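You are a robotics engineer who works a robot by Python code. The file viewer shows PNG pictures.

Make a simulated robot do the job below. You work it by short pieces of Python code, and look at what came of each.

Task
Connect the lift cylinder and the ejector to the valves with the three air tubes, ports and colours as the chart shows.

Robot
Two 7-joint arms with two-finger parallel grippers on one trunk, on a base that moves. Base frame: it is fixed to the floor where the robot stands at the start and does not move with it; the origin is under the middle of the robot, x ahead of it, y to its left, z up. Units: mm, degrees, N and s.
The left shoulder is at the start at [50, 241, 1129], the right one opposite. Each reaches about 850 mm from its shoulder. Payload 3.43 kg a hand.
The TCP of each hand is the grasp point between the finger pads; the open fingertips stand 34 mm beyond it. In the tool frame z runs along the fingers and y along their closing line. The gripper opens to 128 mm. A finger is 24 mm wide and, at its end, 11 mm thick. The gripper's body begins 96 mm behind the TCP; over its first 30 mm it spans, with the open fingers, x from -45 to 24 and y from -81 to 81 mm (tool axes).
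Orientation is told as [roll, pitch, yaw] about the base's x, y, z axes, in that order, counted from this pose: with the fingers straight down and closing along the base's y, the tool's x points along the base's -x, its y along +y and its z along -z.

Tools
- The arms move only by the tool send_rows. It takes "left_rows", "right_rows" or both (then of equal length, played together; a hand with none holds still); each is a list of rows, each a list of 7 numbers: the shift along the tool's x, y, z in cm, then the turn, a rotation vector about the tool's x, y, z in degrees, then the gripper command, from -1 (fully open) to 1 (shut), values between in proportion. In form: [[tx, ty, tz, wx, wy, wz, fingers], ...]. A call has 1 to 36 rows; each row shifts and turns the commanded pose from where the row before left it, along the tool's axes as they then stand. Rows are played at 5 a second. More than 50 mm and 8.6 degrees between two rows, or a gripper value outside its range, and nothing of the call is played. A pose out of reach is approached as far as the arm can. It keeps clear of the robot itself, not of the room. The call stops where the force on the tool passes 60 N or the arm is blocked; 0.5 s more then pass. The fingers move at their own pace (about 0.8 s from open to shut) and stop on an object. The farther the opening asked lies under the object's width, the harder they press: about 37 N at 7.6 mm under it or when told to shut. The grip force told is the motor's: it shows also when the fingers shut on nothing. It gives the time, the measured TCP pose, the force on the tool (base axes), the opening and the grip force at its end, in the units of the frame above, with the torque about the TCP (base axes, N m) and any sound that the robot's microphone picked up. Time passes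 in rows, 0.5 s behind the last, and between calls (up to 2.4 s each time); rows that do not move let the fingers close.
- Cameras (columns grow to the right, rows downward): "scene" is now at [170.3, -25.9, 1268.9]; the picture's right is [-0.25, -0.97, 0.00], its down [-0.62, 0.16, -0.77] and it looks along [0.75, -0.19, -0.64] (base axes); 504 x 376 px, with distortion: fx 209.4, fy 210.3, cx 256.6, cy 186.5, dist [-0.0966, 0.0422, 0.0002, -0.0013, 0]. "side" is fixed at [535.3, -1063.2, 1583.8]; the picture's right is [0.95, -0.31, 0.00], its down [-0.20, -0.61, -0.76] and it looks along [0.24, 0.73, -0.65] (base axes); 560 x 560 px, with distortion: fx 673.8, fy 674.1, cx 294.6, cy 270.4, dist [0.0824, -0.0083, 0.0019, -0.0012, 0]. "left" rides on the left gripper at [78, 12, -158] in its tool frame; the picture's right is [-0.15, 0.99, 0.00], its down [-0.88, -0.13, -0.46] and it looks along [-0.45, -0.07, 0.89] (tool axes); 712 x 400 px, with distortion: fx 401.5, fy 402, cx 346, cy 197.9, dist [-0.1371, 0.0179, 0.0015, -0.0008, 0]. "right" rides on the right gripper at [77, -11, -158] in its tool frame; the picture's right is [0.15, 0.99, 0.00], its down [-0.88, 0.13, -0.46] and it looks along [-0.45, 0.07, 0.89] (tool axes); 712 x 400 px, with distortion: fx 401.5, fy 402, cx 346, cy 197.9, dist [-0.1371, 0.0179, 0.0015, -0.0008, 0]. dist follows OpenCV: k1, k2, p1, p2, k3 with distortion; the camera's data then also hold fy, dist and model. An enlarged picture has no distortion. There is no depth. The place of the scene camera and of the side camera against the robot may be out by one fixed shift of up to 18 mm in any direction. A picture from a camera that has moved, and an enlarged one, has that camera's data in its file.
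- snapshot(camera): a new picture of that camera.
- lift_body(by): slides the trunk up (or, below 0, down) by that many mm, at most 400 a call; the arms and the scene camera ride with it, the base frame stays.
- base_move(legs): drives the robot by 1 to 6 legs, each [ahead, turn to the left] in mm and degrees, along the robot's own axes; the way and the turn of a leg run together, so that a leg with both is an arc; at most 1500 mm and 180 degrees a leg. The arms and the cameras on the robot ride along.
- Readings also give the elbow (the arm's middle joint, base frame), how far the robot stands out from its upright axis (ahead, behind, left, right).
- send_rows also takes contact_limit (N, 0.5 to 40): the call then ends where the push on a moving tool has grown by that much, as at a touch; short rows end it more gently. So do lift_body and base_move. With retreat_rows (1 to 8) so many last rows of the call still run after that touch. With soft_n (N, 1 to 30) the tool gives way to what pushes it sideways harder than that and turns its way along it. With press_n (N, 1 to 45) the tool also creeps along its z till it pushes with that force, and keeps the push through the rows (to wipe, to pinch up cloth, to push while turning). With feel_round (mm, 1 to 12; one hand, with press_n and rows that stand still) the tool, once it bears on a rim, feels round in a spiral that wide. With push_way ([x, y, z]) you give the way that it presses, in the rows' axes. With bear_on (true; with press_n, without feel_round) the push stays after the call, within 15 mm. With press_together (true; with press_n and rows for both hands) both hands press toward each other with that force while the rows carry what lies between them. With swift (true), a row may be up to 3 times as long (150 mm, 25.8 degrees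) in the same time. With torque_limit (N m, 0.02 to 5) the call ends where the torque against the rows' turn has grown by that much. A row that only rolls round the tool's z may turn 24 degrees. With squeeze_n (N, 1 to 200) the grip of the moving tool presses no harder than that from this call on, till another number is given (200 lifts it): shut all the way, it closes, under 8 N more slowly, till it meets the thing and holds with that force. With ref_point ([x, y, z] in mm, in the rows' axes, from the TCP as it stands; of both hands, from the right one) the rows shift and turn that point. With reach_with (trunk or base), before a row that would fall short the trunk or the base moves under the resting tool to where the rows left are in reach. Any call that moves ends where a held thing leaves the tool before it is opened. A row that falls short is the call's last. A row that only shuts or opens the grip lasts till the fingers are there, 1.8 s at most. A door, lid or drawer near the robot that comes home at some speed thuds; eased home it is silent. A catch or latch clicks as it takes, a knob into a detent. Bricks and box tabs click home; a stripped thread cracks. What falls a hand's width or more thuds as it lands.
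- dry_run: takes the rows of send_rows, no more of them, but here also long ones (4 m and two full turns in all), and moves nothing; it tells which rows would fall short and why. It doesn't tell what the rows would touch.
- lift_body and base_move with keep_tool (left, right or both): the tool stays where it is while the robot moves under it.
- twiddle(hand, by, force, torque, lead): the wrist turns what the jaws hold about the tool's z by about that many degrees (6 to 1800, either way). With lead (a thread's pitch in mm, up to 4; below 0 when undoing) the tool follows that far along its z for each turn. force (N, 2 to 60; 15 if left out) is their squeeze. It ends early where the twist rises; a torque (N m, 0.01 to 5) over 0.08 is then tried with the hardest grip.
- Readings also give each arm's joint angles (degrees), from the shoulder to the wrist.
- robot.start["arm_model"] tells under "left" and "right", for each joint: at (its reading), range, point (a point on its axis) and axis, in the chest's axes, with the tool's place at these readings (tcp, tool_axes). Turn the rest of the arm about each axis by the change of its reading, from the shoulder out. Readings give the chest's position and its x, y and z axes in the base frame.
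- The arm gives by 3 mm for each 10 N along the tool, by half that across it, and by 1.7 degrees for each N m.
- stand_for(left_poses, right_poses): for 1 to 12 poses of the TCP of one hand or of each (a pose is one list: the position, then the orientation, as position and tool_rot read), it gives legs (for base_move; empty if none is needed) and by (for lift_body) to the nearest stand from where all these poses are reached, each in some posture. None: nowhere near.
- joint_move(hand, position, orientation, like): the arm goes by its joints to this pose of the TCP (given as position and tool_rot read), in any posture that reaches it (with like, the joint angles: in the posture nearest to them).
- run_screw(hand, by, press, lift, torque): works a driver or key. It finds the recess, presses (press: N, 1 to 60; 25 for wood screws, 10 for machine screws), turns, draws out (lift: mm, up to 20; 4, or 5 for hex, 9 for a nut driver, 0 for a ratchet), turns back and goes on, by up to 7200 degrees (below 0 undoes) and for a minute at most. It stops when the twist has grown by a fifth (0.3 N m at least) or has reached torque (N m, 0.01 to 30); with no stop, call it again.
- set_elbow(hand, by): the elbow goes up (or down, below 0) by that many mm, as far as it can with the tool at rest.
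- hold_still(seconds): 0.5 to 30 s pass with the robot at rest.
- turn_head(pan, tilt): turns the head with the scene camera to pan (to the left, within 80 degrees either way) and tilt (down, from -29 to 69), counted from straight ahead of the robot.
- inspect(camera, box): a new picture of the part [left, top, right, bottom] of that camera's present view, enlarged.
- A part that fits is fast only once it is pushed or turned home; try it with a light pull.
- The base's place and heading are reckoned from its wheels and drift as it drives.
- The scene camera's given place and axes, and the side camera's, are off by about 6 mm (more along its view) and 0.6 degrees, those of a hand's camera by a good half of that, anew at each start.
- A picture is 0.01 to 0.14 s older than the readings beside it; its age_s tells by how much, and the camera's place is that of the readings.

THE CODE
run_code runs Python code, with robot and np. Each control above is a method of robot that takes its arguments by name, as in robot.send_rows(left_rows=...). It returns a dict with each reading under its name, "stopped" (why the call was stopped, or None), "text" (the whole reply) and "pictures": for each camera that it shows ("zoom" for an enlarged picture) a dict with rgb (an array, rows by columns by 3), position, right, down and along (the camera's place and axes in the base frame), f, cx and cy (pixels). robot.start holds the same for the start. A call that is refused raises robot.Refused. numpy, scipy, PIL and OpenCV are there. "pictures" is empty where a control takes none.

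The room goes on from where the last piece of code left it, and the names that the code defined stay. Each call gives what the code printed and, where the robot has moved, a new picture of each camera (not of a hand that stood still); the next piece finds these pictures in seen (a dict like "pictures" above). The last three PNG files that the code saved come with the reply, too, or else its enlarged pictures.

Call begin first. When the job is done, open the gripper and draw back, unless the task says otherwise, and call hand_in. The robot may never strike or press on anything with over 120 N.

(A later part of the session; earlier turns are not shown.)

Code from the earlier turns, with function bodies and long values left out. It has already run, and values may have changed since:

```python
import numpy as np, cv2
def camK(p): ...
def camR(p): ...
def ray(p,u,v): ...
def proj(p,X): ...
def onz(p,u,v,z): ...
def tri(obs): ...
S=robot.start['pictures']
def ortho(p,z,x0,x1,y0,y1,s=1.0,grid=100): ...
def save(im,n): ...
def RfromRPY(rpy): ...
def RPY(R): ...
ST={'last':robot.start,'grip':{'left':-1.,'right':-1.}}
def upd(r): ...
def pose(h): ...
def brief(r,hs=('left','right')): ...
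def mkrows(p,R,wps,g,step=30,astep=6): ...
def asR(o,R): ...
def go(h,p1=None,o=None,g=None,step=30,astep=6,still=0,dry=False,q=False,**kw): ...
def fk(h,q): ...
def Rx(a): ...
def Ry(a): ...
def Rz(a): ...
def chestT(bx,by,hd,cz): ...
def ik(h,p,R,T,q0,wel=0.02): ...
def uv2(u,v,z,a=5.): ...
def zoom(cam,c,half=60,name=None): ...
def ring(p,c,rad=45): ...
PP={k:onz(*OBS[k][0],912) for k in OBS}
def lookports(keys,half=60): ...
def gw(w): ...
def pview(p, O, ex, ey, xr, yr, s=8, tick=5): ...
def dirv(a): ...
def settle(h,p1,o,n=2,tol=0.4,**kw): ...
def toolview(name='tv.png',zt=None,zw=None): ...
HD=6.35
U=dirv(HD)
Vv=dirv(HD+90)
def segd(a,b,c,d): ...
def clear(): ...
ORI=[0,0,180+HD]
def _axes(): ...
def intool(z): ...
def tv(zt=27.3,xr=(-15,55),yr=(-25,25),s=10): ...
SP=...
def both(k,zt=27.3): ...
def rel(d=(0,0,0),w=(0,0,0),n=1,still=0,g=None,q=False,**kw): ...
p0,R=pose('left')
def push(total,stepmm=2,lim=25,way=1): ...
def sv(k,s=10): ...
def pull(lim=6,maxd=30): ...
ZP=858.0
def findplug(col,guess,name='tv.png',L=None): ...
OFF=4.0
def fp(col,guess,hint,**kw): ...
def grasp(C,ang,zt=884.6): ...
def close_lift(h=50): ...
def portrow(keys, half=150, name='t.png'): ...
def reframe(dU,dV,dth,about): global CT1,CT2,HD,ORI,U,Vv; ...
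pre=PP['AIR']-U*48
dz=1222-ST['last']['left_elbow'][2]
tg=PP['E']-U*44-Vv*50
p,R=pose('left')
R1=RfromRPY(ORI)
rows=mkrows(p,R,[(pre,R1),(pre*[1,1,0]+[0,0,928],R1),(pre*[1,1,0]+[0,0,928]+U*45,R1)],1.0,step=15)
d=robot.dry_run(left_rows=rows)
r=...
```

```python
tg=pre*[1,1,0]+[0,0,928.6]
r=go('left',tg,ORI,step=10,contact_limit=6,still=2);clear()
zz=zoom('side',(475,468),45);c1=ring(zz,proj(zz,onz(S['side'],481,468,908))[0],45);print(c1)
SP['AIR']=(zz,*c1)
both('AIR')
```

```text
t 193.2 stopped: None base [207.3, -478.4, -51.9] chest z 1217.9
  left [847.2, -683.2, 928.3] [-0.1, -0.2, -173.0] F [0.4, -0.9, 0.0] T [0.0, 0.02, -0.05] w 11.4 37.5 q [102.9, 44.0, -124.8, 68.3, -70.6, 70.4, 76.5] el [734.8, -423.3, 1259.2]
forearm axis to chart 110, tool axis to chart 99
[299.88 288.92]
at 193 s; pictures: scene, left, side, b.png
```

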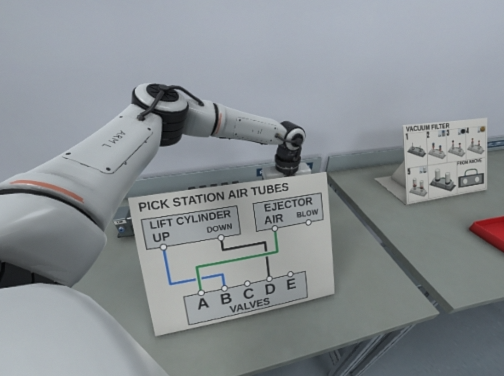

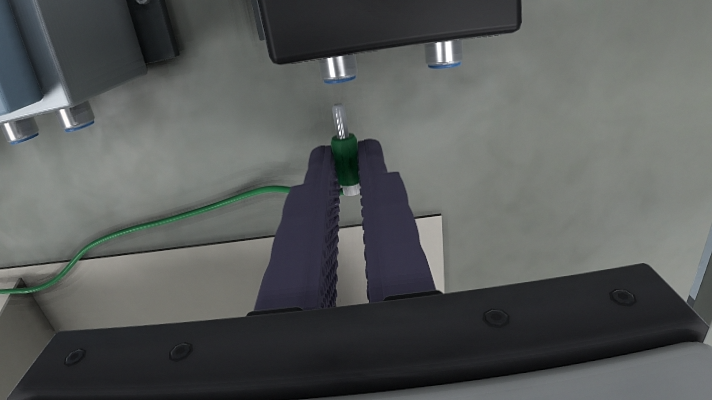

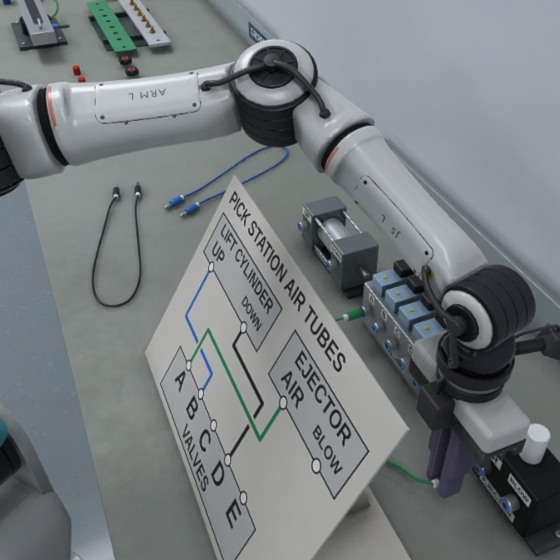

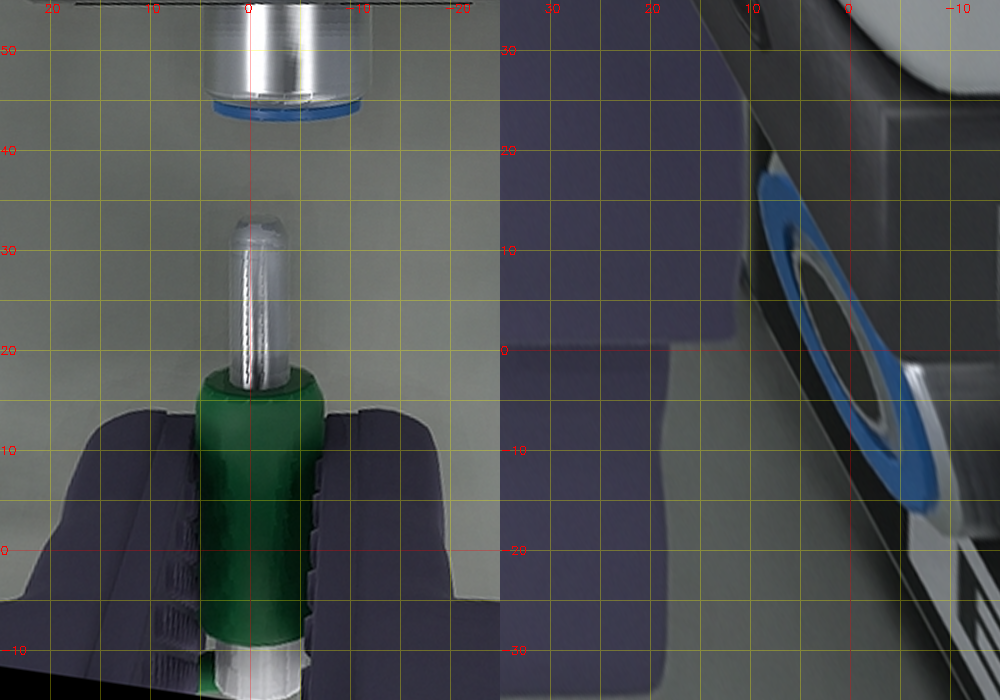

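```python
r=rel((7,2.7,0.3),n=3,still=2,contact_limit=5)
a=tv(28);save(a,'b.png')
```

```text
t 194.4 stopped: None base [207.3, -478.4, -51.9] chest z 1217.9
  left [854.9, -685.4, 927.7] [-0.1, -0.2, -173.0] F [-0.5, 0.3, 0.1] T [0.0, 0.0, 0.0] w 11.4 37.1 q [102.0, 43.1, -124.3, 65.7, -70.1, 70.8, 74.9] el [734.8, -430.5, 1257.6]
at 194 s; pictures: scene, left, side, b.png
```

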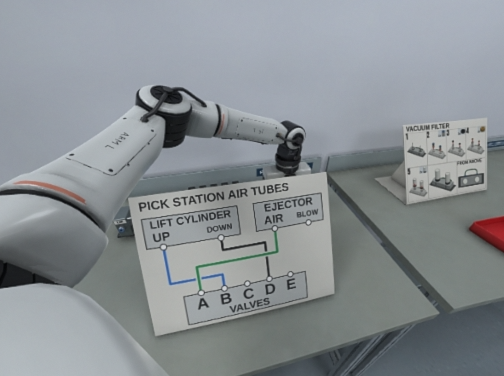

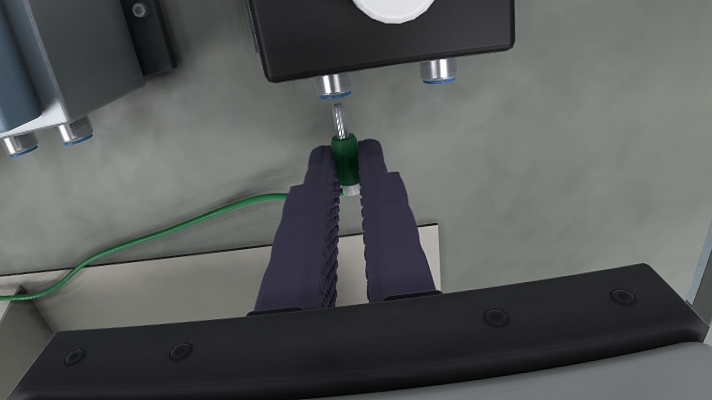

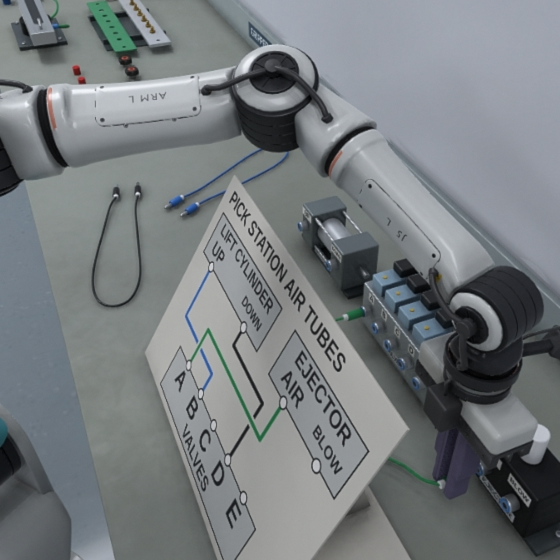

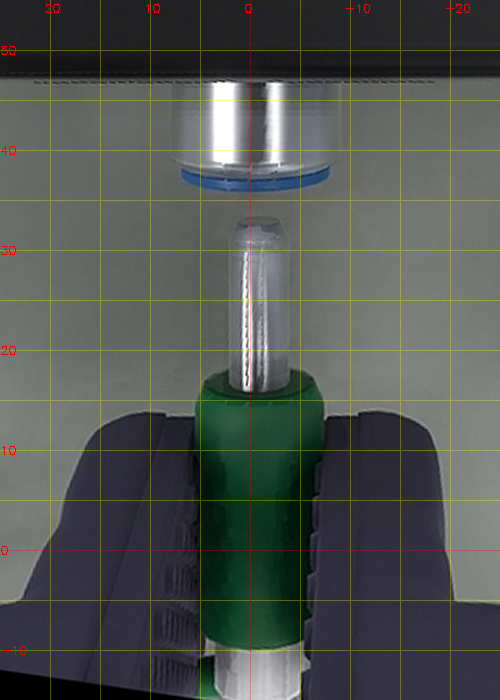

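```python
def push(total,stepmm=2,lim=25,until_snap=False):
    d=0
    while d<total-1e-6:
        r=rel((stepmm,0,0),n=1,still=2,q=True,contact_limit=30);d+=stepmm
        p,R=pose('left');F=R.T@np.array(r['left_force'])
        print('cmd %.1f'%d,'moved',(R.T@(p-p0)).round(1),'F',F.round(1),r['stopped'],r.get('heard'))
        if abs(F[0])>lim or np.hypot(F[1],F[2])>10 or r['stopped']: break
    return r
r=rel((0,-0.3,0),q=True)
p0,R=pose('left')
r=push(14,2,7)
save(tv(28),'b.png')
```

```text
cmd 2.0 moved [ 0.6 -0.7 -0.8] F [-0.6 -0.1 -0.1] None None
cmd 4.0 moved [ 1.  -1.1  0.1] F [-0.4 -0.7 -0.1] None None
cmd 6.0 moved [ 3.4 -0.7 -1. ] F [ 0.4 -0.1 -0.7] None None
cmd 8.0 moved [ 6.8 -1.  -0.2] F [-0.9 -0.1  0.2] None None
cmd 10.0 moved [ 8.2 -0.8  0.6] F [-2.6  0.3  0.3] None None
cmd 12.0 moved [ 8.  -1.2 -1.5] F [-4.6  0.5 -0.2] None None
cmd 14.0 moved [11.4  0.4 -0.2] F [-3.9 -0.2 -0.8] None None
at 201 s; pictures: scene, left, side, b.png
```

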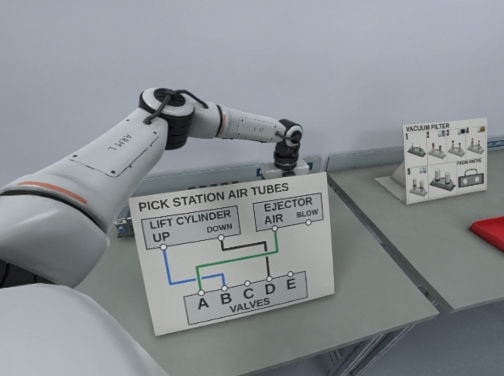

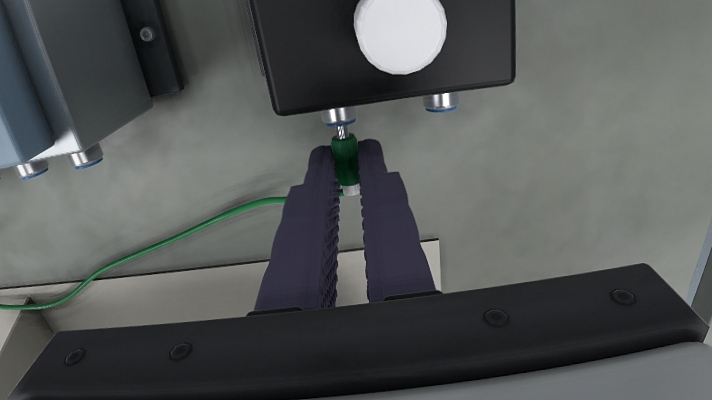

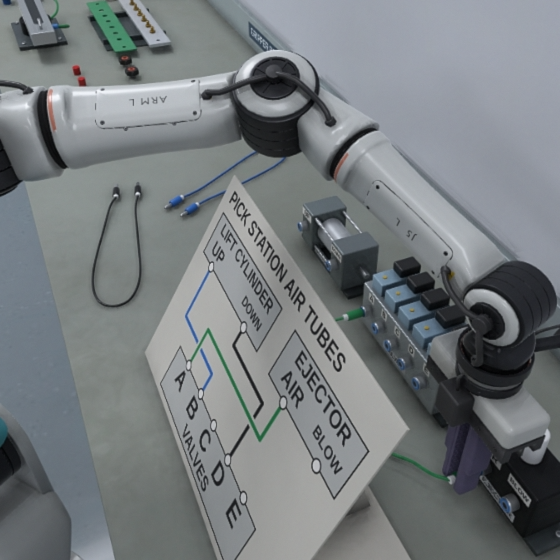

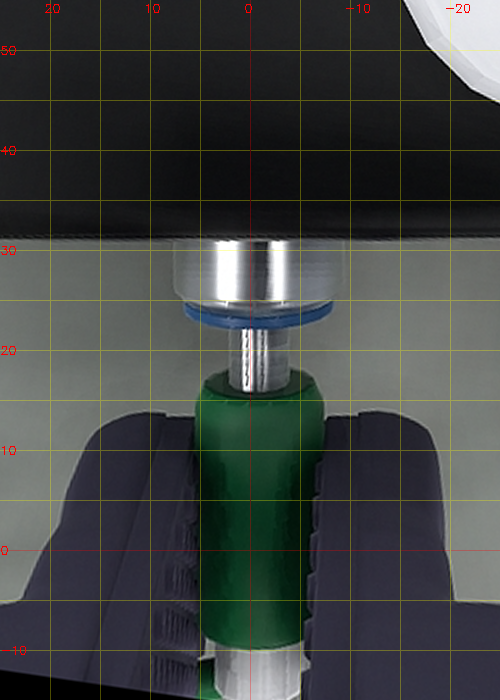

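```python
def home(maxd=26,lim=24):
    d=0;snap=False
    while d<maxd:
        r=rel((2,0,0),n=1,still=2,q=True,contact_limit=30);d+=2
        p,R=pose('left');F=R.T@np.array(r['left_force'])
        print('cmd %.1f'%d,'moved',(R.T@(p-p0)).round(1),'F',F.round(1),r['stopped'],r.get('heard'))
        if 'snap' in str(r.get('heard')): snap=True
        if abs(F[0])>(14 if snap else lim) or np.hypot(F[1],F[2])>10 or r['stopped']: break
    return snap
s=home();a=tv(28)
if s: pull();save(np.hstack([a,tv(28)]),'b.png')
else: save(a,'b.png')
```

```text
cmd 2.0 moved [13.4 -0.7  0.6] F [-3.7 -0.1 -0.6] None None
cmd 4.0 moved [13.1 -0.2  0.3] F [-6.2 -0.  -1.3] None None
cmd 6.0 moved [12.9  0.2  0.4] F [-9.4 -1.5 -1. ] None None
cmd 8.0 moved [14.3 -0.2 -0.9] F [-12.   -0.1  -0.5] None None
cmd 10.0 moved [14.5  0.1 -1.6] F [-12.3  -0.7   0.1] None None
cmd 12.0 moved [19.2 -0.1 -0.6] F [-9.9  0.1  1. ] None snap
cmd 14.0 moved [19.4 -0.  -0.8] F [-14.3  -1.6  -0.2] None None
cmd -3.0 moved [19.2  0.  -0.4] F [-9.6 -1.   0.3] None
cmd -6.0 moved [19.1 -0.1 -0.1] F [-3.6  1.7 -0.2] None
cmd -7.5 moved [19.   0.  -0.1] F [-2.6  1.5  0.2] None
cmd -9.0 moved [18.8 -0.   0.1] F [ 2.8  1.3 -0. ] None
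cmd -10.5 moved [18.8 -0.1  0.3] F [ 4.7  1.6 -0.3] None
cmd -12.0 moved [17.9 -0.4  0.7] F [7.1 3.  0.8] None
at 211 s; pictures: scene, left, side, b.png
```

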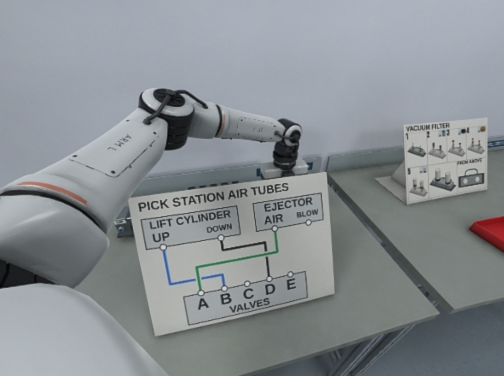

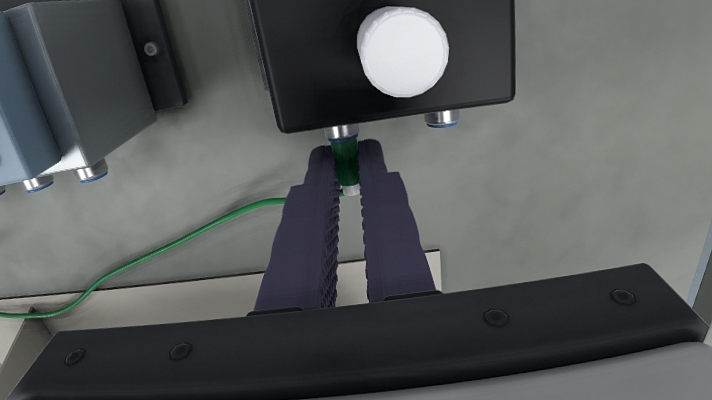

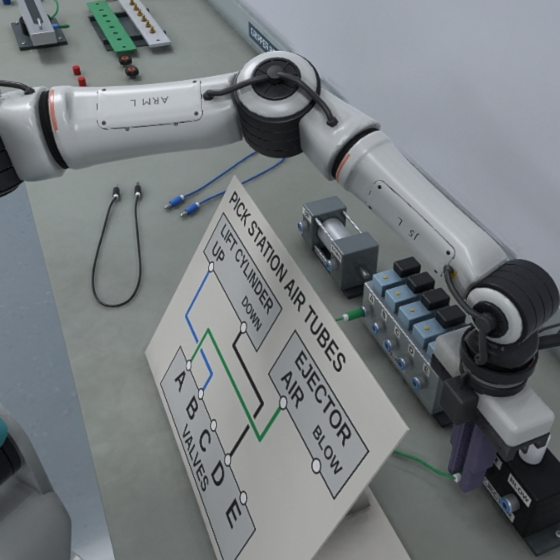

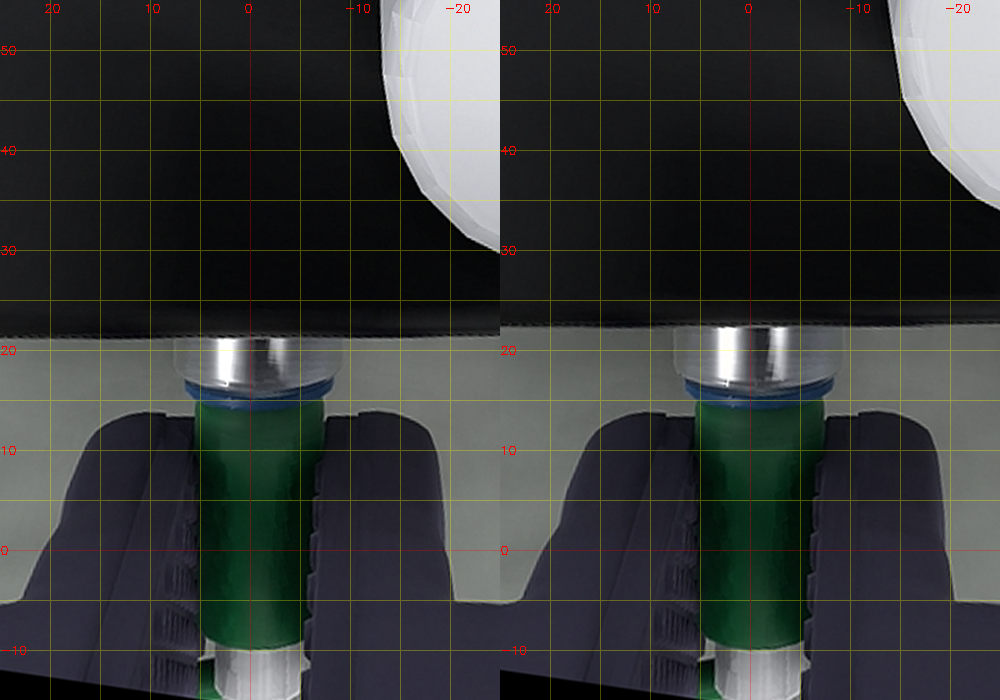

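```python
def release(w=24):
    F=pose('left')[1].T@np.array(ST['last']['left_force'])
    rel((F[0]/1.9,0,0),still=2,q=True)
    rel(g=gw(w),still=3)
    p,R=pose('left')
    r=go('left',p*[1,1,0]+[0,0,1010]-U*3,ORI,step=12,contact_limit=6);clear()
release(22)
tg=PP['E']-U*50-Vv*20;tg[2]=1030
r=go('left',tg,ORI,step=20);clear()
zA=zoom('side',(470,470),60,'zs.png')
Lpre=robot.snapshot(camera='left')['pictures']['left'];save(Lpre['rgb'],'pre.png')
r=upd(robot.base_move(legs=[[0,27]],keep_tool='left'));brief(r);clear()
```

```text
t 212.8 stopped: None base [207.3, -478.4, -51.9] chest z 1218.5
  left [874.2, -683.0, 927.6] [-0.1, -0.3, -173.0] F [0.4, -0.5, 0.4] T [0.02, 0.0, -0.04] w 22.3 0.1 q [100.3, 42.2, -123.2, 59.7, -69.1, 72.0, 70.4] el [729.6, -435.7, 1252.8]
t 216.6 stopped: None base [207.3, -478.4, -51.9] chest z 1218.5
  left [872.2, -683.2, 1010.2] [0.2, 0.2, -173.0] F [-0.3, -0.6, 0.2] T [-0.03, 0.0, -0.02] w 22.3 0.0 q [109.2, 43.7, -121.5, 62.6, -69.5, 80.9, 72.0] el [728.9, -421.6, 1285.9]
forearm axis to chart 168, tool axis to chart 123
t 218.3 stopped: None base [207.3, -478.4, -51.9] chest z 1229.5
  left [828.9, -572.2, 1031.6] [-0.2, 0.1, -173.0] F [0.8, 0.2, 0.0] T [-0.03, 0.0, 0.01] w 22.3 0.0 q [118.4, 67.4, -120.1, 92.4, -79.8, 86.2, 80.3] el [721.9, -292.4, 1286.0]
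forearm axis to chart 175, tool axis to chart 94
t 223.0 stopped: None base [209.6, -480.5, -25.2] chest z 1228.1
  left [830.1, -577.5, 1031.7] [-0.3, -0.3, -173.1] F [0.6, 0.1, 0.6] T [0.01, 0.02, -0.02] w 22.3 0.0 q [103.2, 18.3, -110.6, 54.4, -70.0, 84.8, 64.7] el [656.3, -333.8, 1290.1]
  right [463.4, -838.3, 1325.5] [0.4, 0.2, -24.8] F [0.4, 0.0, 0.4] T [-0.01, -0.01, -0.02] w 127.9 0.0 q [142.4, 38.9, -101.0, 86.2, -49.3, 114.2, -127.8] el [222.1, -950.4, 1425.6]
forearm axis to chart 169, tool axis to chart 95
at 223 s; pictures: scene, right, left, side, zs.png, pre.png
```

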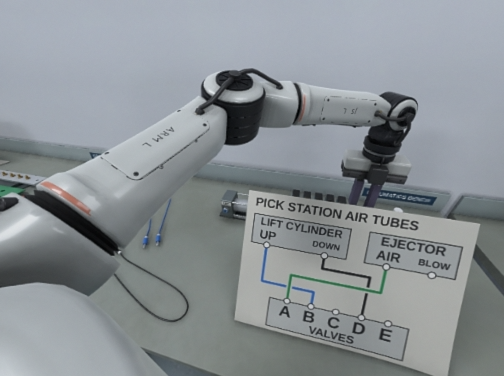

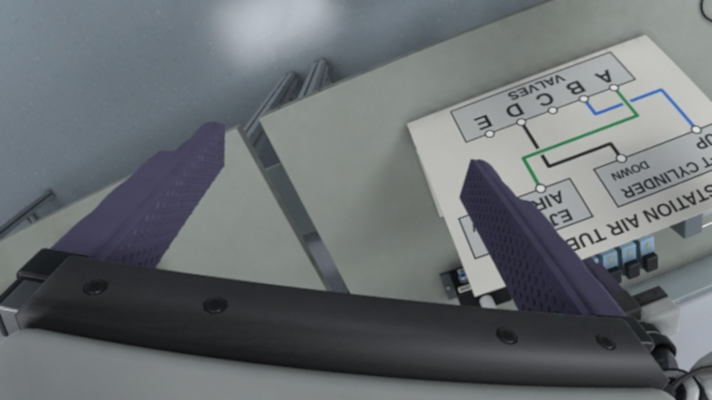

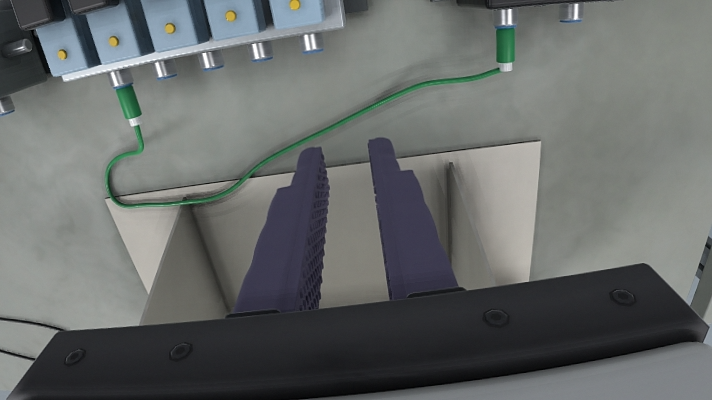

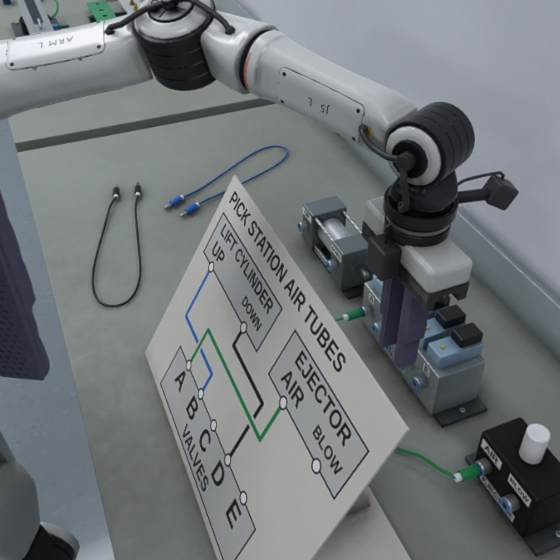

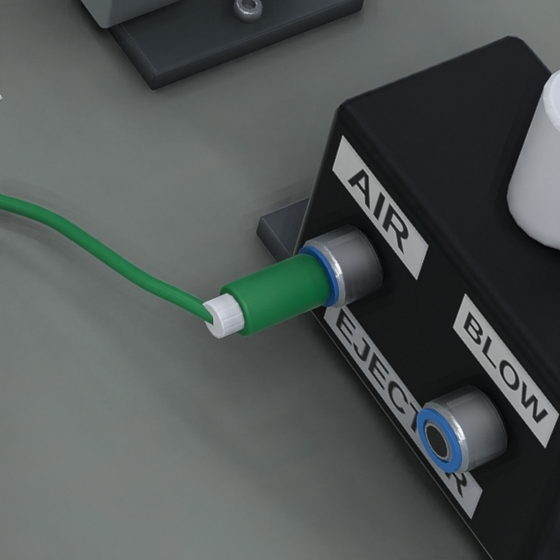

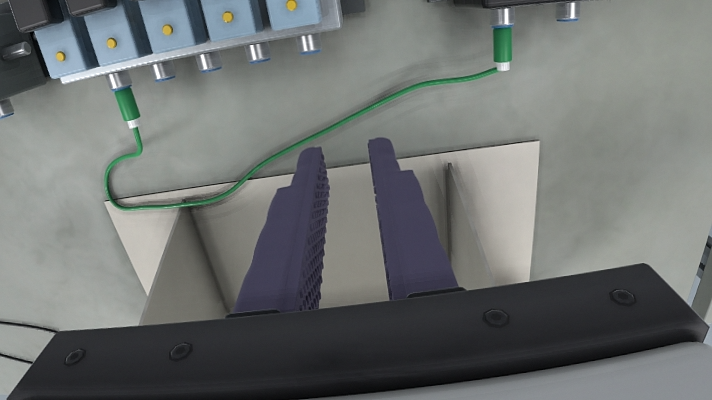

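```python
def portrow(keys,name='t.png'):
    L=robot.snapshot(camera='left')['pictures']['left'];out={};tiles=[]
    for k in keys:
        O=PP[k]*[1,1,0]+[0,0,901.5];c=proj(L,O)[0]
        if not(10<c[0]<700 and 5<c[1]<280): print(k,'out',c.round());continue
        z=zoom('left',c,90);im=pview(z,O,U,Vv,(-20,20),(-20,20),8,0);f=im.astype(int)
        m=(f[...,2]-f[...,0]>35)&(f[...,2]>1.5*f[...,0])&(f[...,2]>f[...,1]+10)
        m=cv2.morphologyEx(m.astype('u1'),cv2.MORPH_CLOSE,np.ones((5,15),'u1'))
        n,lab,stt,cen=cv2.connectedComponentsWithStats(m)
        if n<2: print(k,'none');continue
        i=1+np.argmax(stt[1:,4]);x,y,w,h,_=stt[i]
        out[k]=np.array([20-(y+h/2)/8,20-(x+w/2)/8]);cv2.rectangle(im,(x,y),(x+w,y+h),(255,0,0));cv2.putText(im,k,(3,15),0,.5,(255,255,0));tiles.append(im)
        print(k,out[k].round(1),'w %.1f'%(w/8))
    if tiles: save(np.hstack(tiles),name)
    return out
o=portrow(['B','C','D','E','BLOW'])
ks=list(o);vv=np.array([(PP[k]-PP['D'])@Vv for k in ks]);uu=np.array([o[k][0] for k in ks])
sl,ic=np.polyfit(vv,uu,1);print(np.degrees(-sl),ic,np.mean([o[k][1] for k in ks]))
reframe(ic+2,np.mean([o[k][1] for k in ks]),np.degrees(-sl),PP['D']);print(HD)
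tg=PP['DOWN']-U*55;tg[2]=1030
r=go('left',tg,ORI,step=25,q=True);clear()
r=go('left',[700,-150,1030],[0,0,220],step=25)
r=go('left',[600,30,990],[0,0,262],step=25,g=gw(34))
```

```text
B [-4.9 -8.4] w 16.1
C [-5.1 -8.7] w 15.6
D [-5.5 -8.9] w 15.0
E [-5.8 -9.2] w 14.9
BLOW [ -7.4 -10.7] w 16.4
-0.5137762279220355 -5.489577088753677 -9.175
6.536223772077964
forearm axis to chart 179, tool axis to chart 95
t 227.7 stopped: None base [209.6, -480.5, -25.2] chest z 1224.8
  left [699.2, -151.9, 1030.1] [-0.1, 0.2, -139.6] F [-0.6, -0.8, 0.2] T [0.05, 0.0, -0.04] w 22.3 0.2 q [122.1, 101.6, -109.4, 113.3, -91.2, 103.6, 78.1] el [456.1, 10.6, 1197.5]
t 230.0 stopped: None base [209.6, -480.5, -25.2] chest z 1226.5
  left [600.4, 30.4, 991.0] [-0.2, -0.4, -98.1] F [0.0, 0.0, -0.1] T [-0.02, 0.03, -0.02] w 34.3 0.0 q [102.1, 129.1, -93.5, 106.1, -95.4, 98.0, 83.8] el [302.9, 22.5, 1188.2]
at 230 s; pictures: scene, left, side, t.png
```

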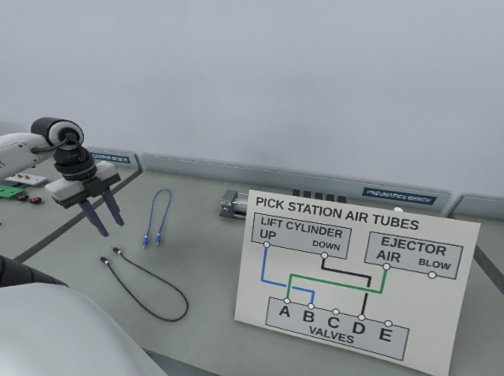

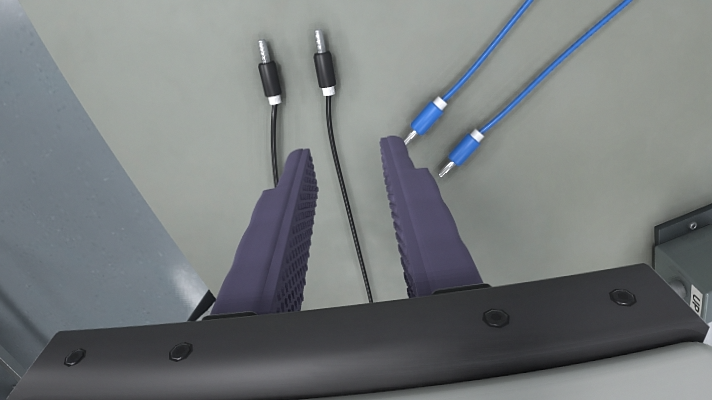

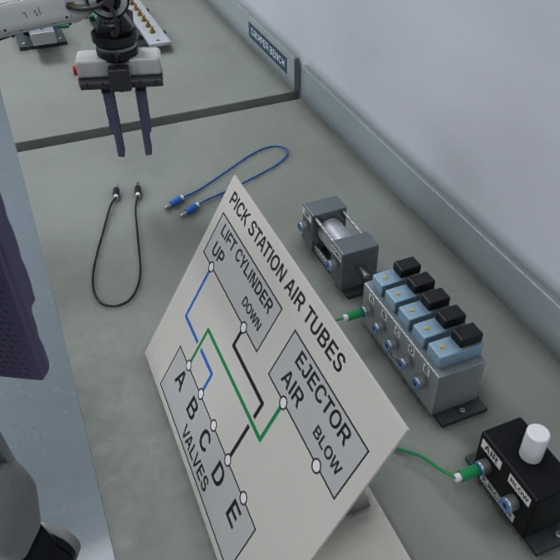

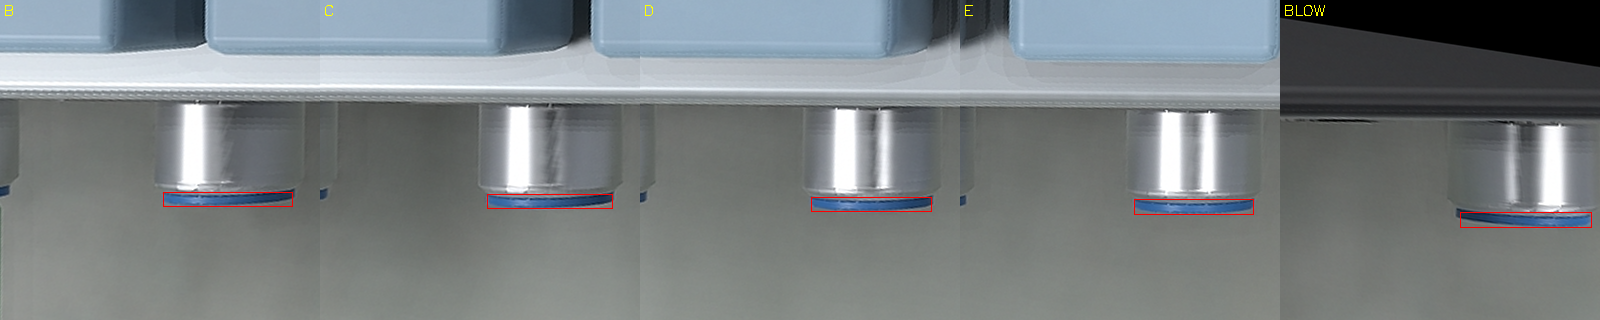

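```python
C,ang=fp('black',onz(seen['left'],324,69,ZP),82,name='tv0.png')
tg=C-dirv(ang)*OFF;tg[2]=918
r=go('left',tg+[0,0,30],[0,0,ang+180],g=gw(26),step=15,q=True)
r=go('left',tg,[0,0,ang+180],step=10,still=1)
C,ang=fp('black',C,82)
```

```text
black centre [596.5  63.8 858. ] dir 82.3 len 25.8 wid 15.1
t 232.5 stopped: None base [209.6, -480.5, -25.2] chest z 1230.1
  left [596.7, 58.3, 918.1] [0.3, 0.3, -97.3] F [0.5, -0.5, -0.4] T [0.01, 0.02, 0.01] w 26.4 0.1 q [104.3, 130.6, -106.6, 100.1, -100.5, 85.8, 79.1] el [302.1, 20.7, 1178.0]
black centre [596.3  62.  858. ] dir 81.9 len 26.9 wid 15.0
at 233 s; pictures: scene, left, side, tv0.png, tv.png
```

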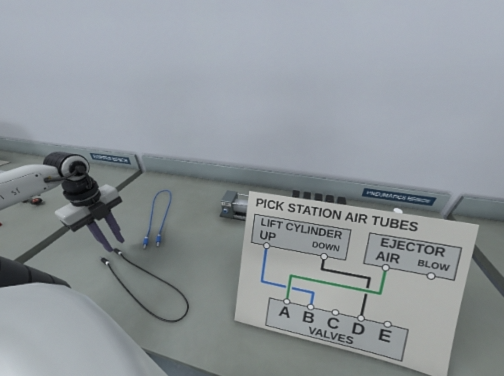

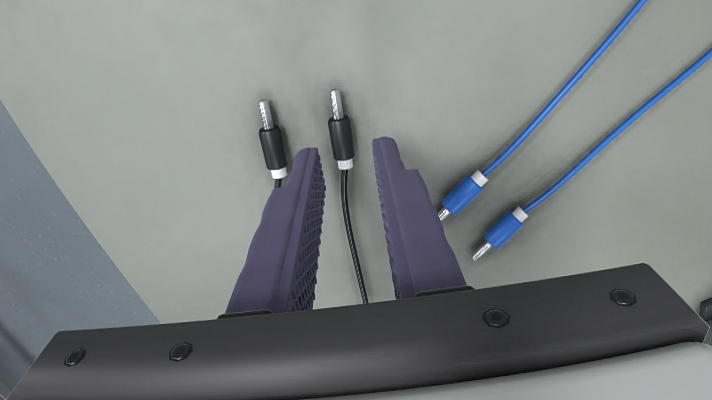

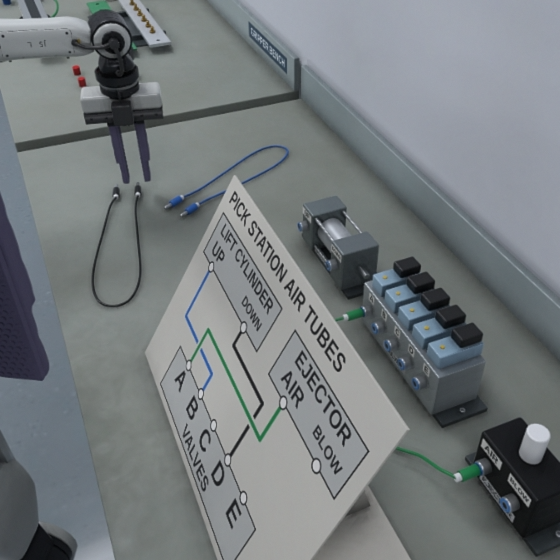

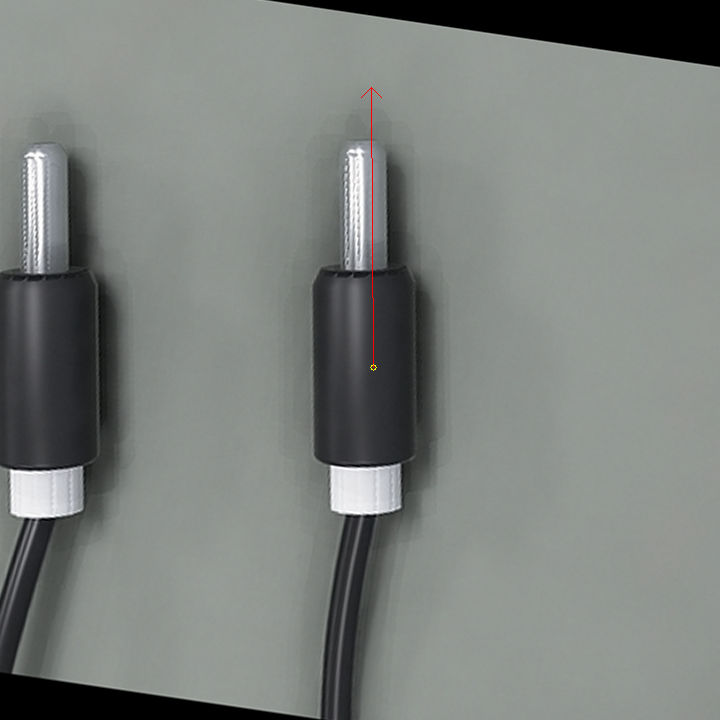

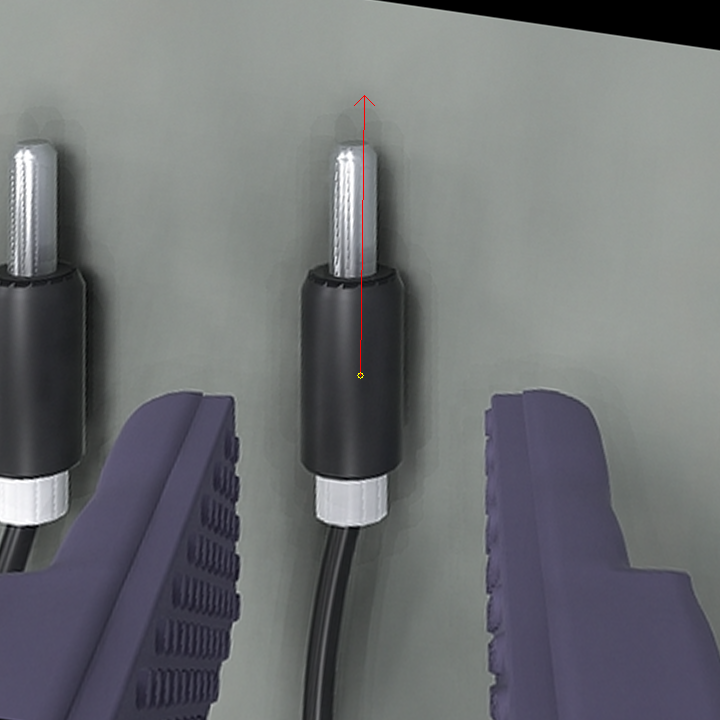

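```python
C=C+dirv(ang+90)*1.0
a=grasp(C,ang);save(a,'b.png')
```

```text
t 235.2 stopped: None base [209.6, -480.5, -25.2] chest z 1223.8
  left [593.3, 58.9, 884.8] [0.1, 0.0, -98.2] F [0.1, 0.3, -0.3] T [0.02, -0.02, 0.02] w 26.4 0.1 q [104.3, 130.3, -111.5, 98.7, -100.7, 81.0, 77.9] el [300.3, 19.2, 1170.9]
at 235 s; pictures: scene, left, side, b.png
```

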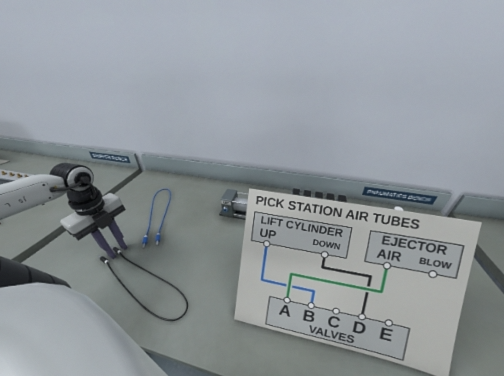

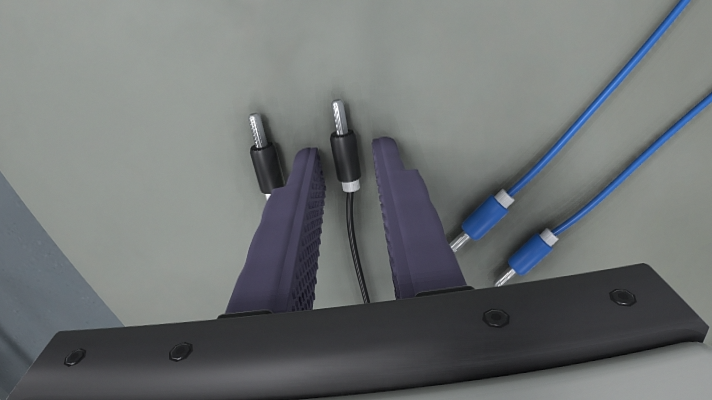

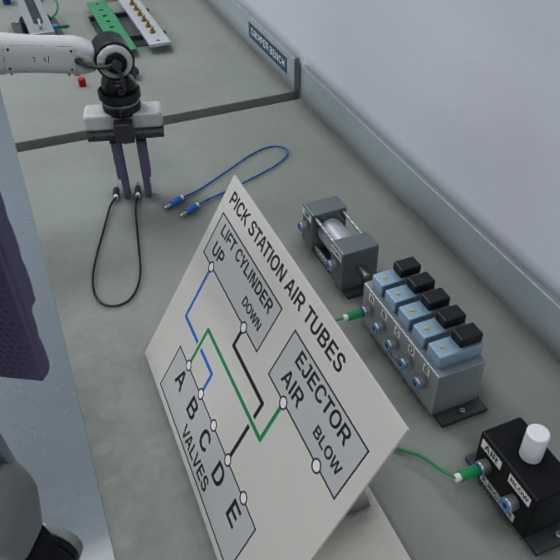

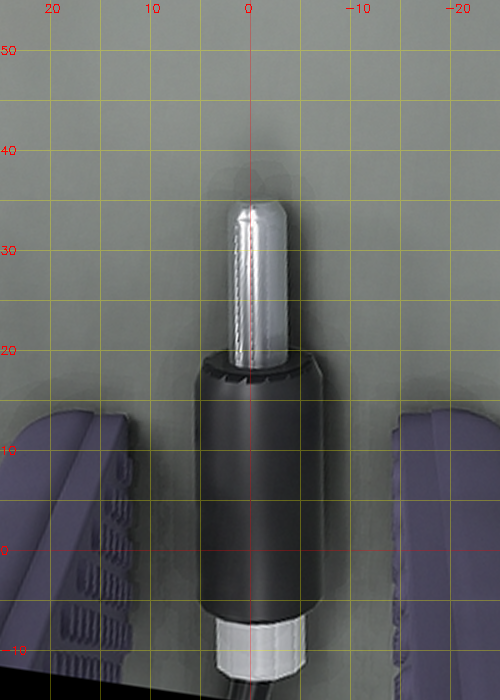

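```python
r=rel((1.0,0,0.3),still=1,q=True,contact_limit=4)
b,c,zt=close_lift(60);save(np.hstack([b,c]),'b.png')
r=go('left',[630,-50,1040],[0,0,245],step=15,q=True)
r=go('left',[745,-180,1030],[0,0,200],step=15);clear()
```

```text
t 237.5 stopped: None base [209.6, -480.5, -25.2] chest z 1223.8
  left [594.0, 58.8, 883.5] [0.1, 0.0, -98.2] F [-0.1, -0.2, 0.1] T [0.04, 0.0, 0.01] w 11.6 36.9 q [104.3, 130.1, -111.7, 98.2, -100.6, 80.9, 77.6] el [301.4, 17.4, 1168.4]
t 238.9 stopped: None base [209.6, -480.5, -25.2] chest z 1231.1
  left [593.9, 58.4, 943.4] [-0.3, -0.2, -98.1] F [-0.5, -0.7, -0.6] T [0.03, 0.01, -0.01] w 11.6 37.1 q [104.0, 130.7, -102.0, 100.5, -99.0, 90.8, 77.7] el [298.2, 19.9, 1182.4]
zt 27.100000000000023
t 244.2 stopped: None base [209.6, -480.5, -25.2] chest z 1225.8
  left [745.7, -179.8, 1029.0] [0.2, 0.0, -159.9] F [0.4, 0.7, 0.1] T [-0.03, -0.03, -0.04] w 11.6 36.8 q [86.4, 91.2, -79.3, 104.8, -88.0, 96.7, 59.0] el [500.2, -3.5, 1228.8]
forearm axis to chart 227, tool axis to chart 167
at 244 s; pictures: scene, left, side, b.png
```

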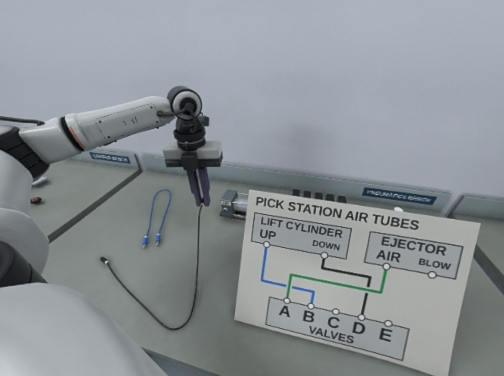

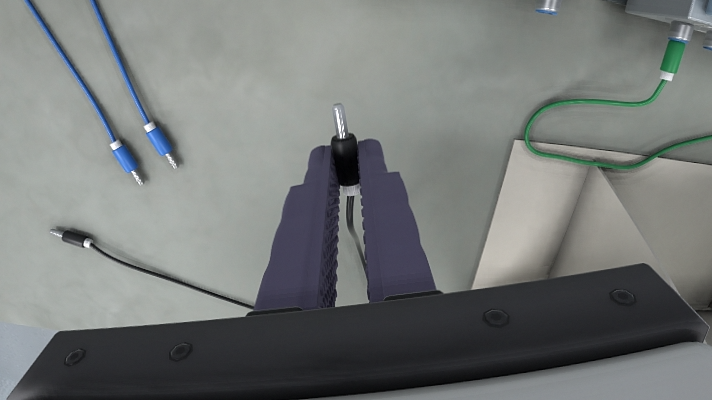

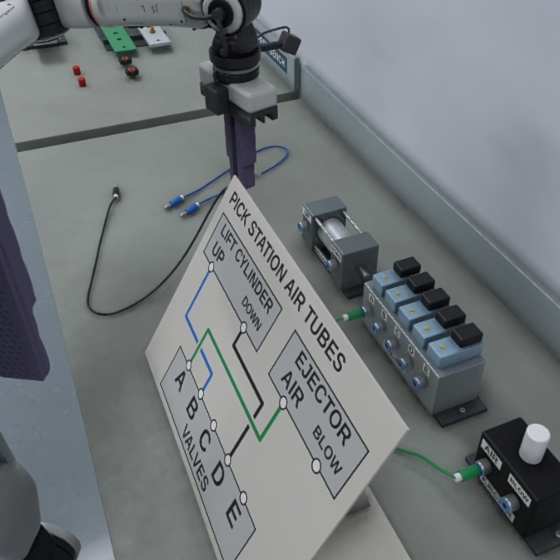

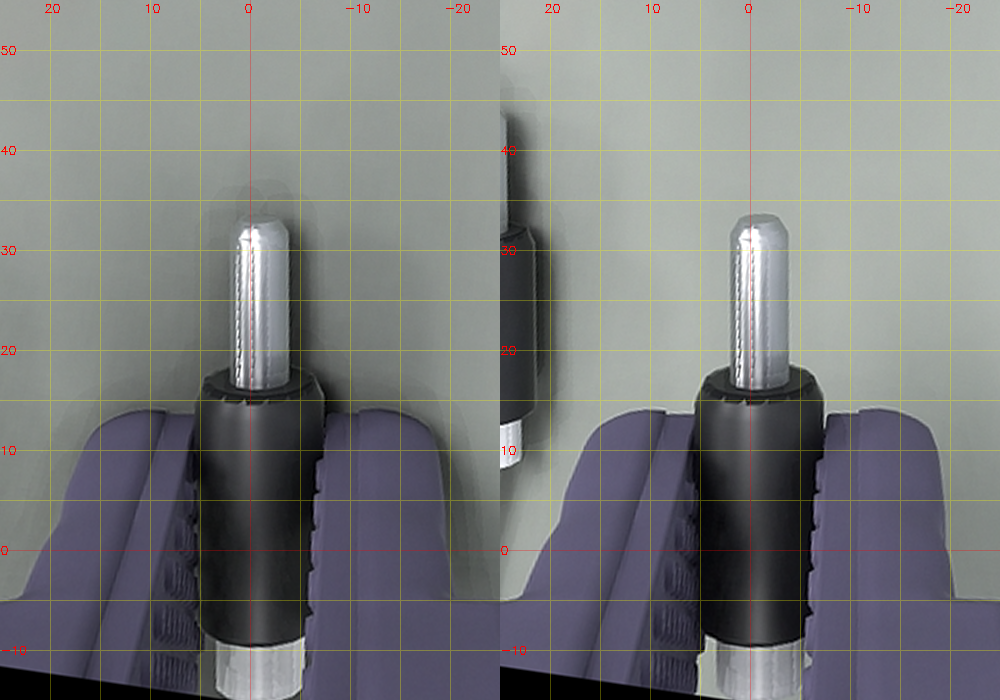

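```python
tg=PP['DOWN']-U*50;tg[2]=1005
r=go('left',tg,ORI,step=15);clear()
r=upd(robot.set_elbow(hand='left',by=1285-ST['last']['left_elbow'][2]));brief(r,('left',));clear()
pre=PP['D']-U*48;pre[2]=990
r=go('left',pre,ORI,step=15,contact_limit=5);clear()
```

```text
t 246.7 stopped: None base [209.6, -480.5, -25.2] chest z 1231.2
  left [795.8, -306.6, 1004.0] [-0.2, 0.3, -173.4] F [-0.4, 0.6, 0.1] T [-0.02, -0.03, -0.01] w 11.6 36.9 q [85.4, 68.5, -82.6, 95.7, -91.8, 93.4, 58.6] el [595.0, -86.7, 1223.8]
forearm axis to chart 155, tool axis to chart 98
t 248.1 stopped: None base [209.6, -480.5, -25.2] chest z 1231.3
  left [795.3, -308.6, 1006.5] [-0.2, -0.2, -173.6] F [0.1, -0.4, -1.0] T [-0.01, 0.03, -0.01] w 11.6 37.3 q [115.8, 65.6, -121.4, 95.1, -80.2, 81.9, 57.3] el [593.8, -88.1, 1283.9]
forearm axis to chart 162, tool axis to chart 98
t 258.1 stopped: None base [209.6, -480.5, -25.2] chest z 1231.7
  left [824.1, -523.1, 988.6] [0.0, 0.4, -173.6] F [0.3, -0.4, 0.3] T [-0.02, -0.02, 0.01] w 11.6 37.3 q [102.6, 29.1, -114.7, 68.9, -73.0, 77.0, 67.1] el [657.7, -277.2, 1285.9]
forearm axis to chart 143, tool axis to chart 98
at 258 s; pictures: scene, left, side
```

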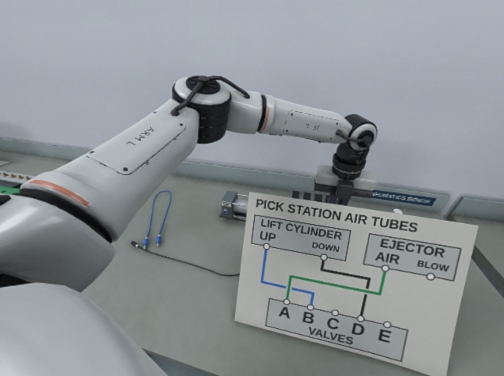

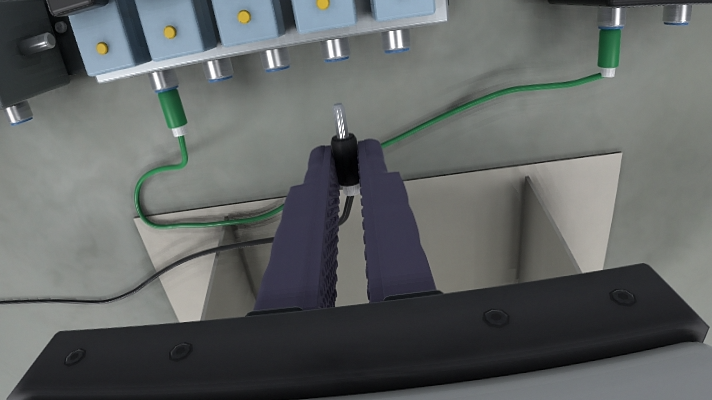

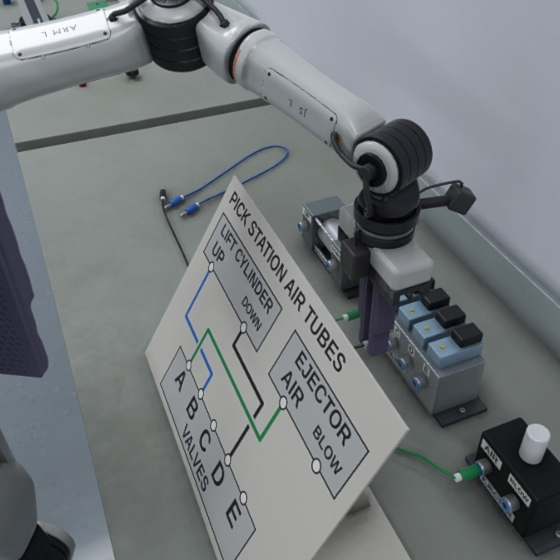

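```python
tg=pre*[1,1,0]+[0,0,900+27.3]
r=go('left',tg,ORI,step=10,contact_limit=5,still=2);clear()
both('D')
```

```text
t 261.1 stopped: None base [209.6, -480.5, -25.2] chest z 1231.7
  left [823.8, -525.8, 926.1] [0.0, -0.1, -173.6] F [0.0, 0.8, -0.9] T [-0.01, 0.0, 0.01] w 11.6 37.1 q [96.0, 27.6, -115.6, 66.6, -75.2, 71.4, 66.7] el [665.6, -288.9, 1252.0]
forearm axis to chart 98, tool axis to chart 99
at 261 s; pictures: scene, left, side, b.png
```

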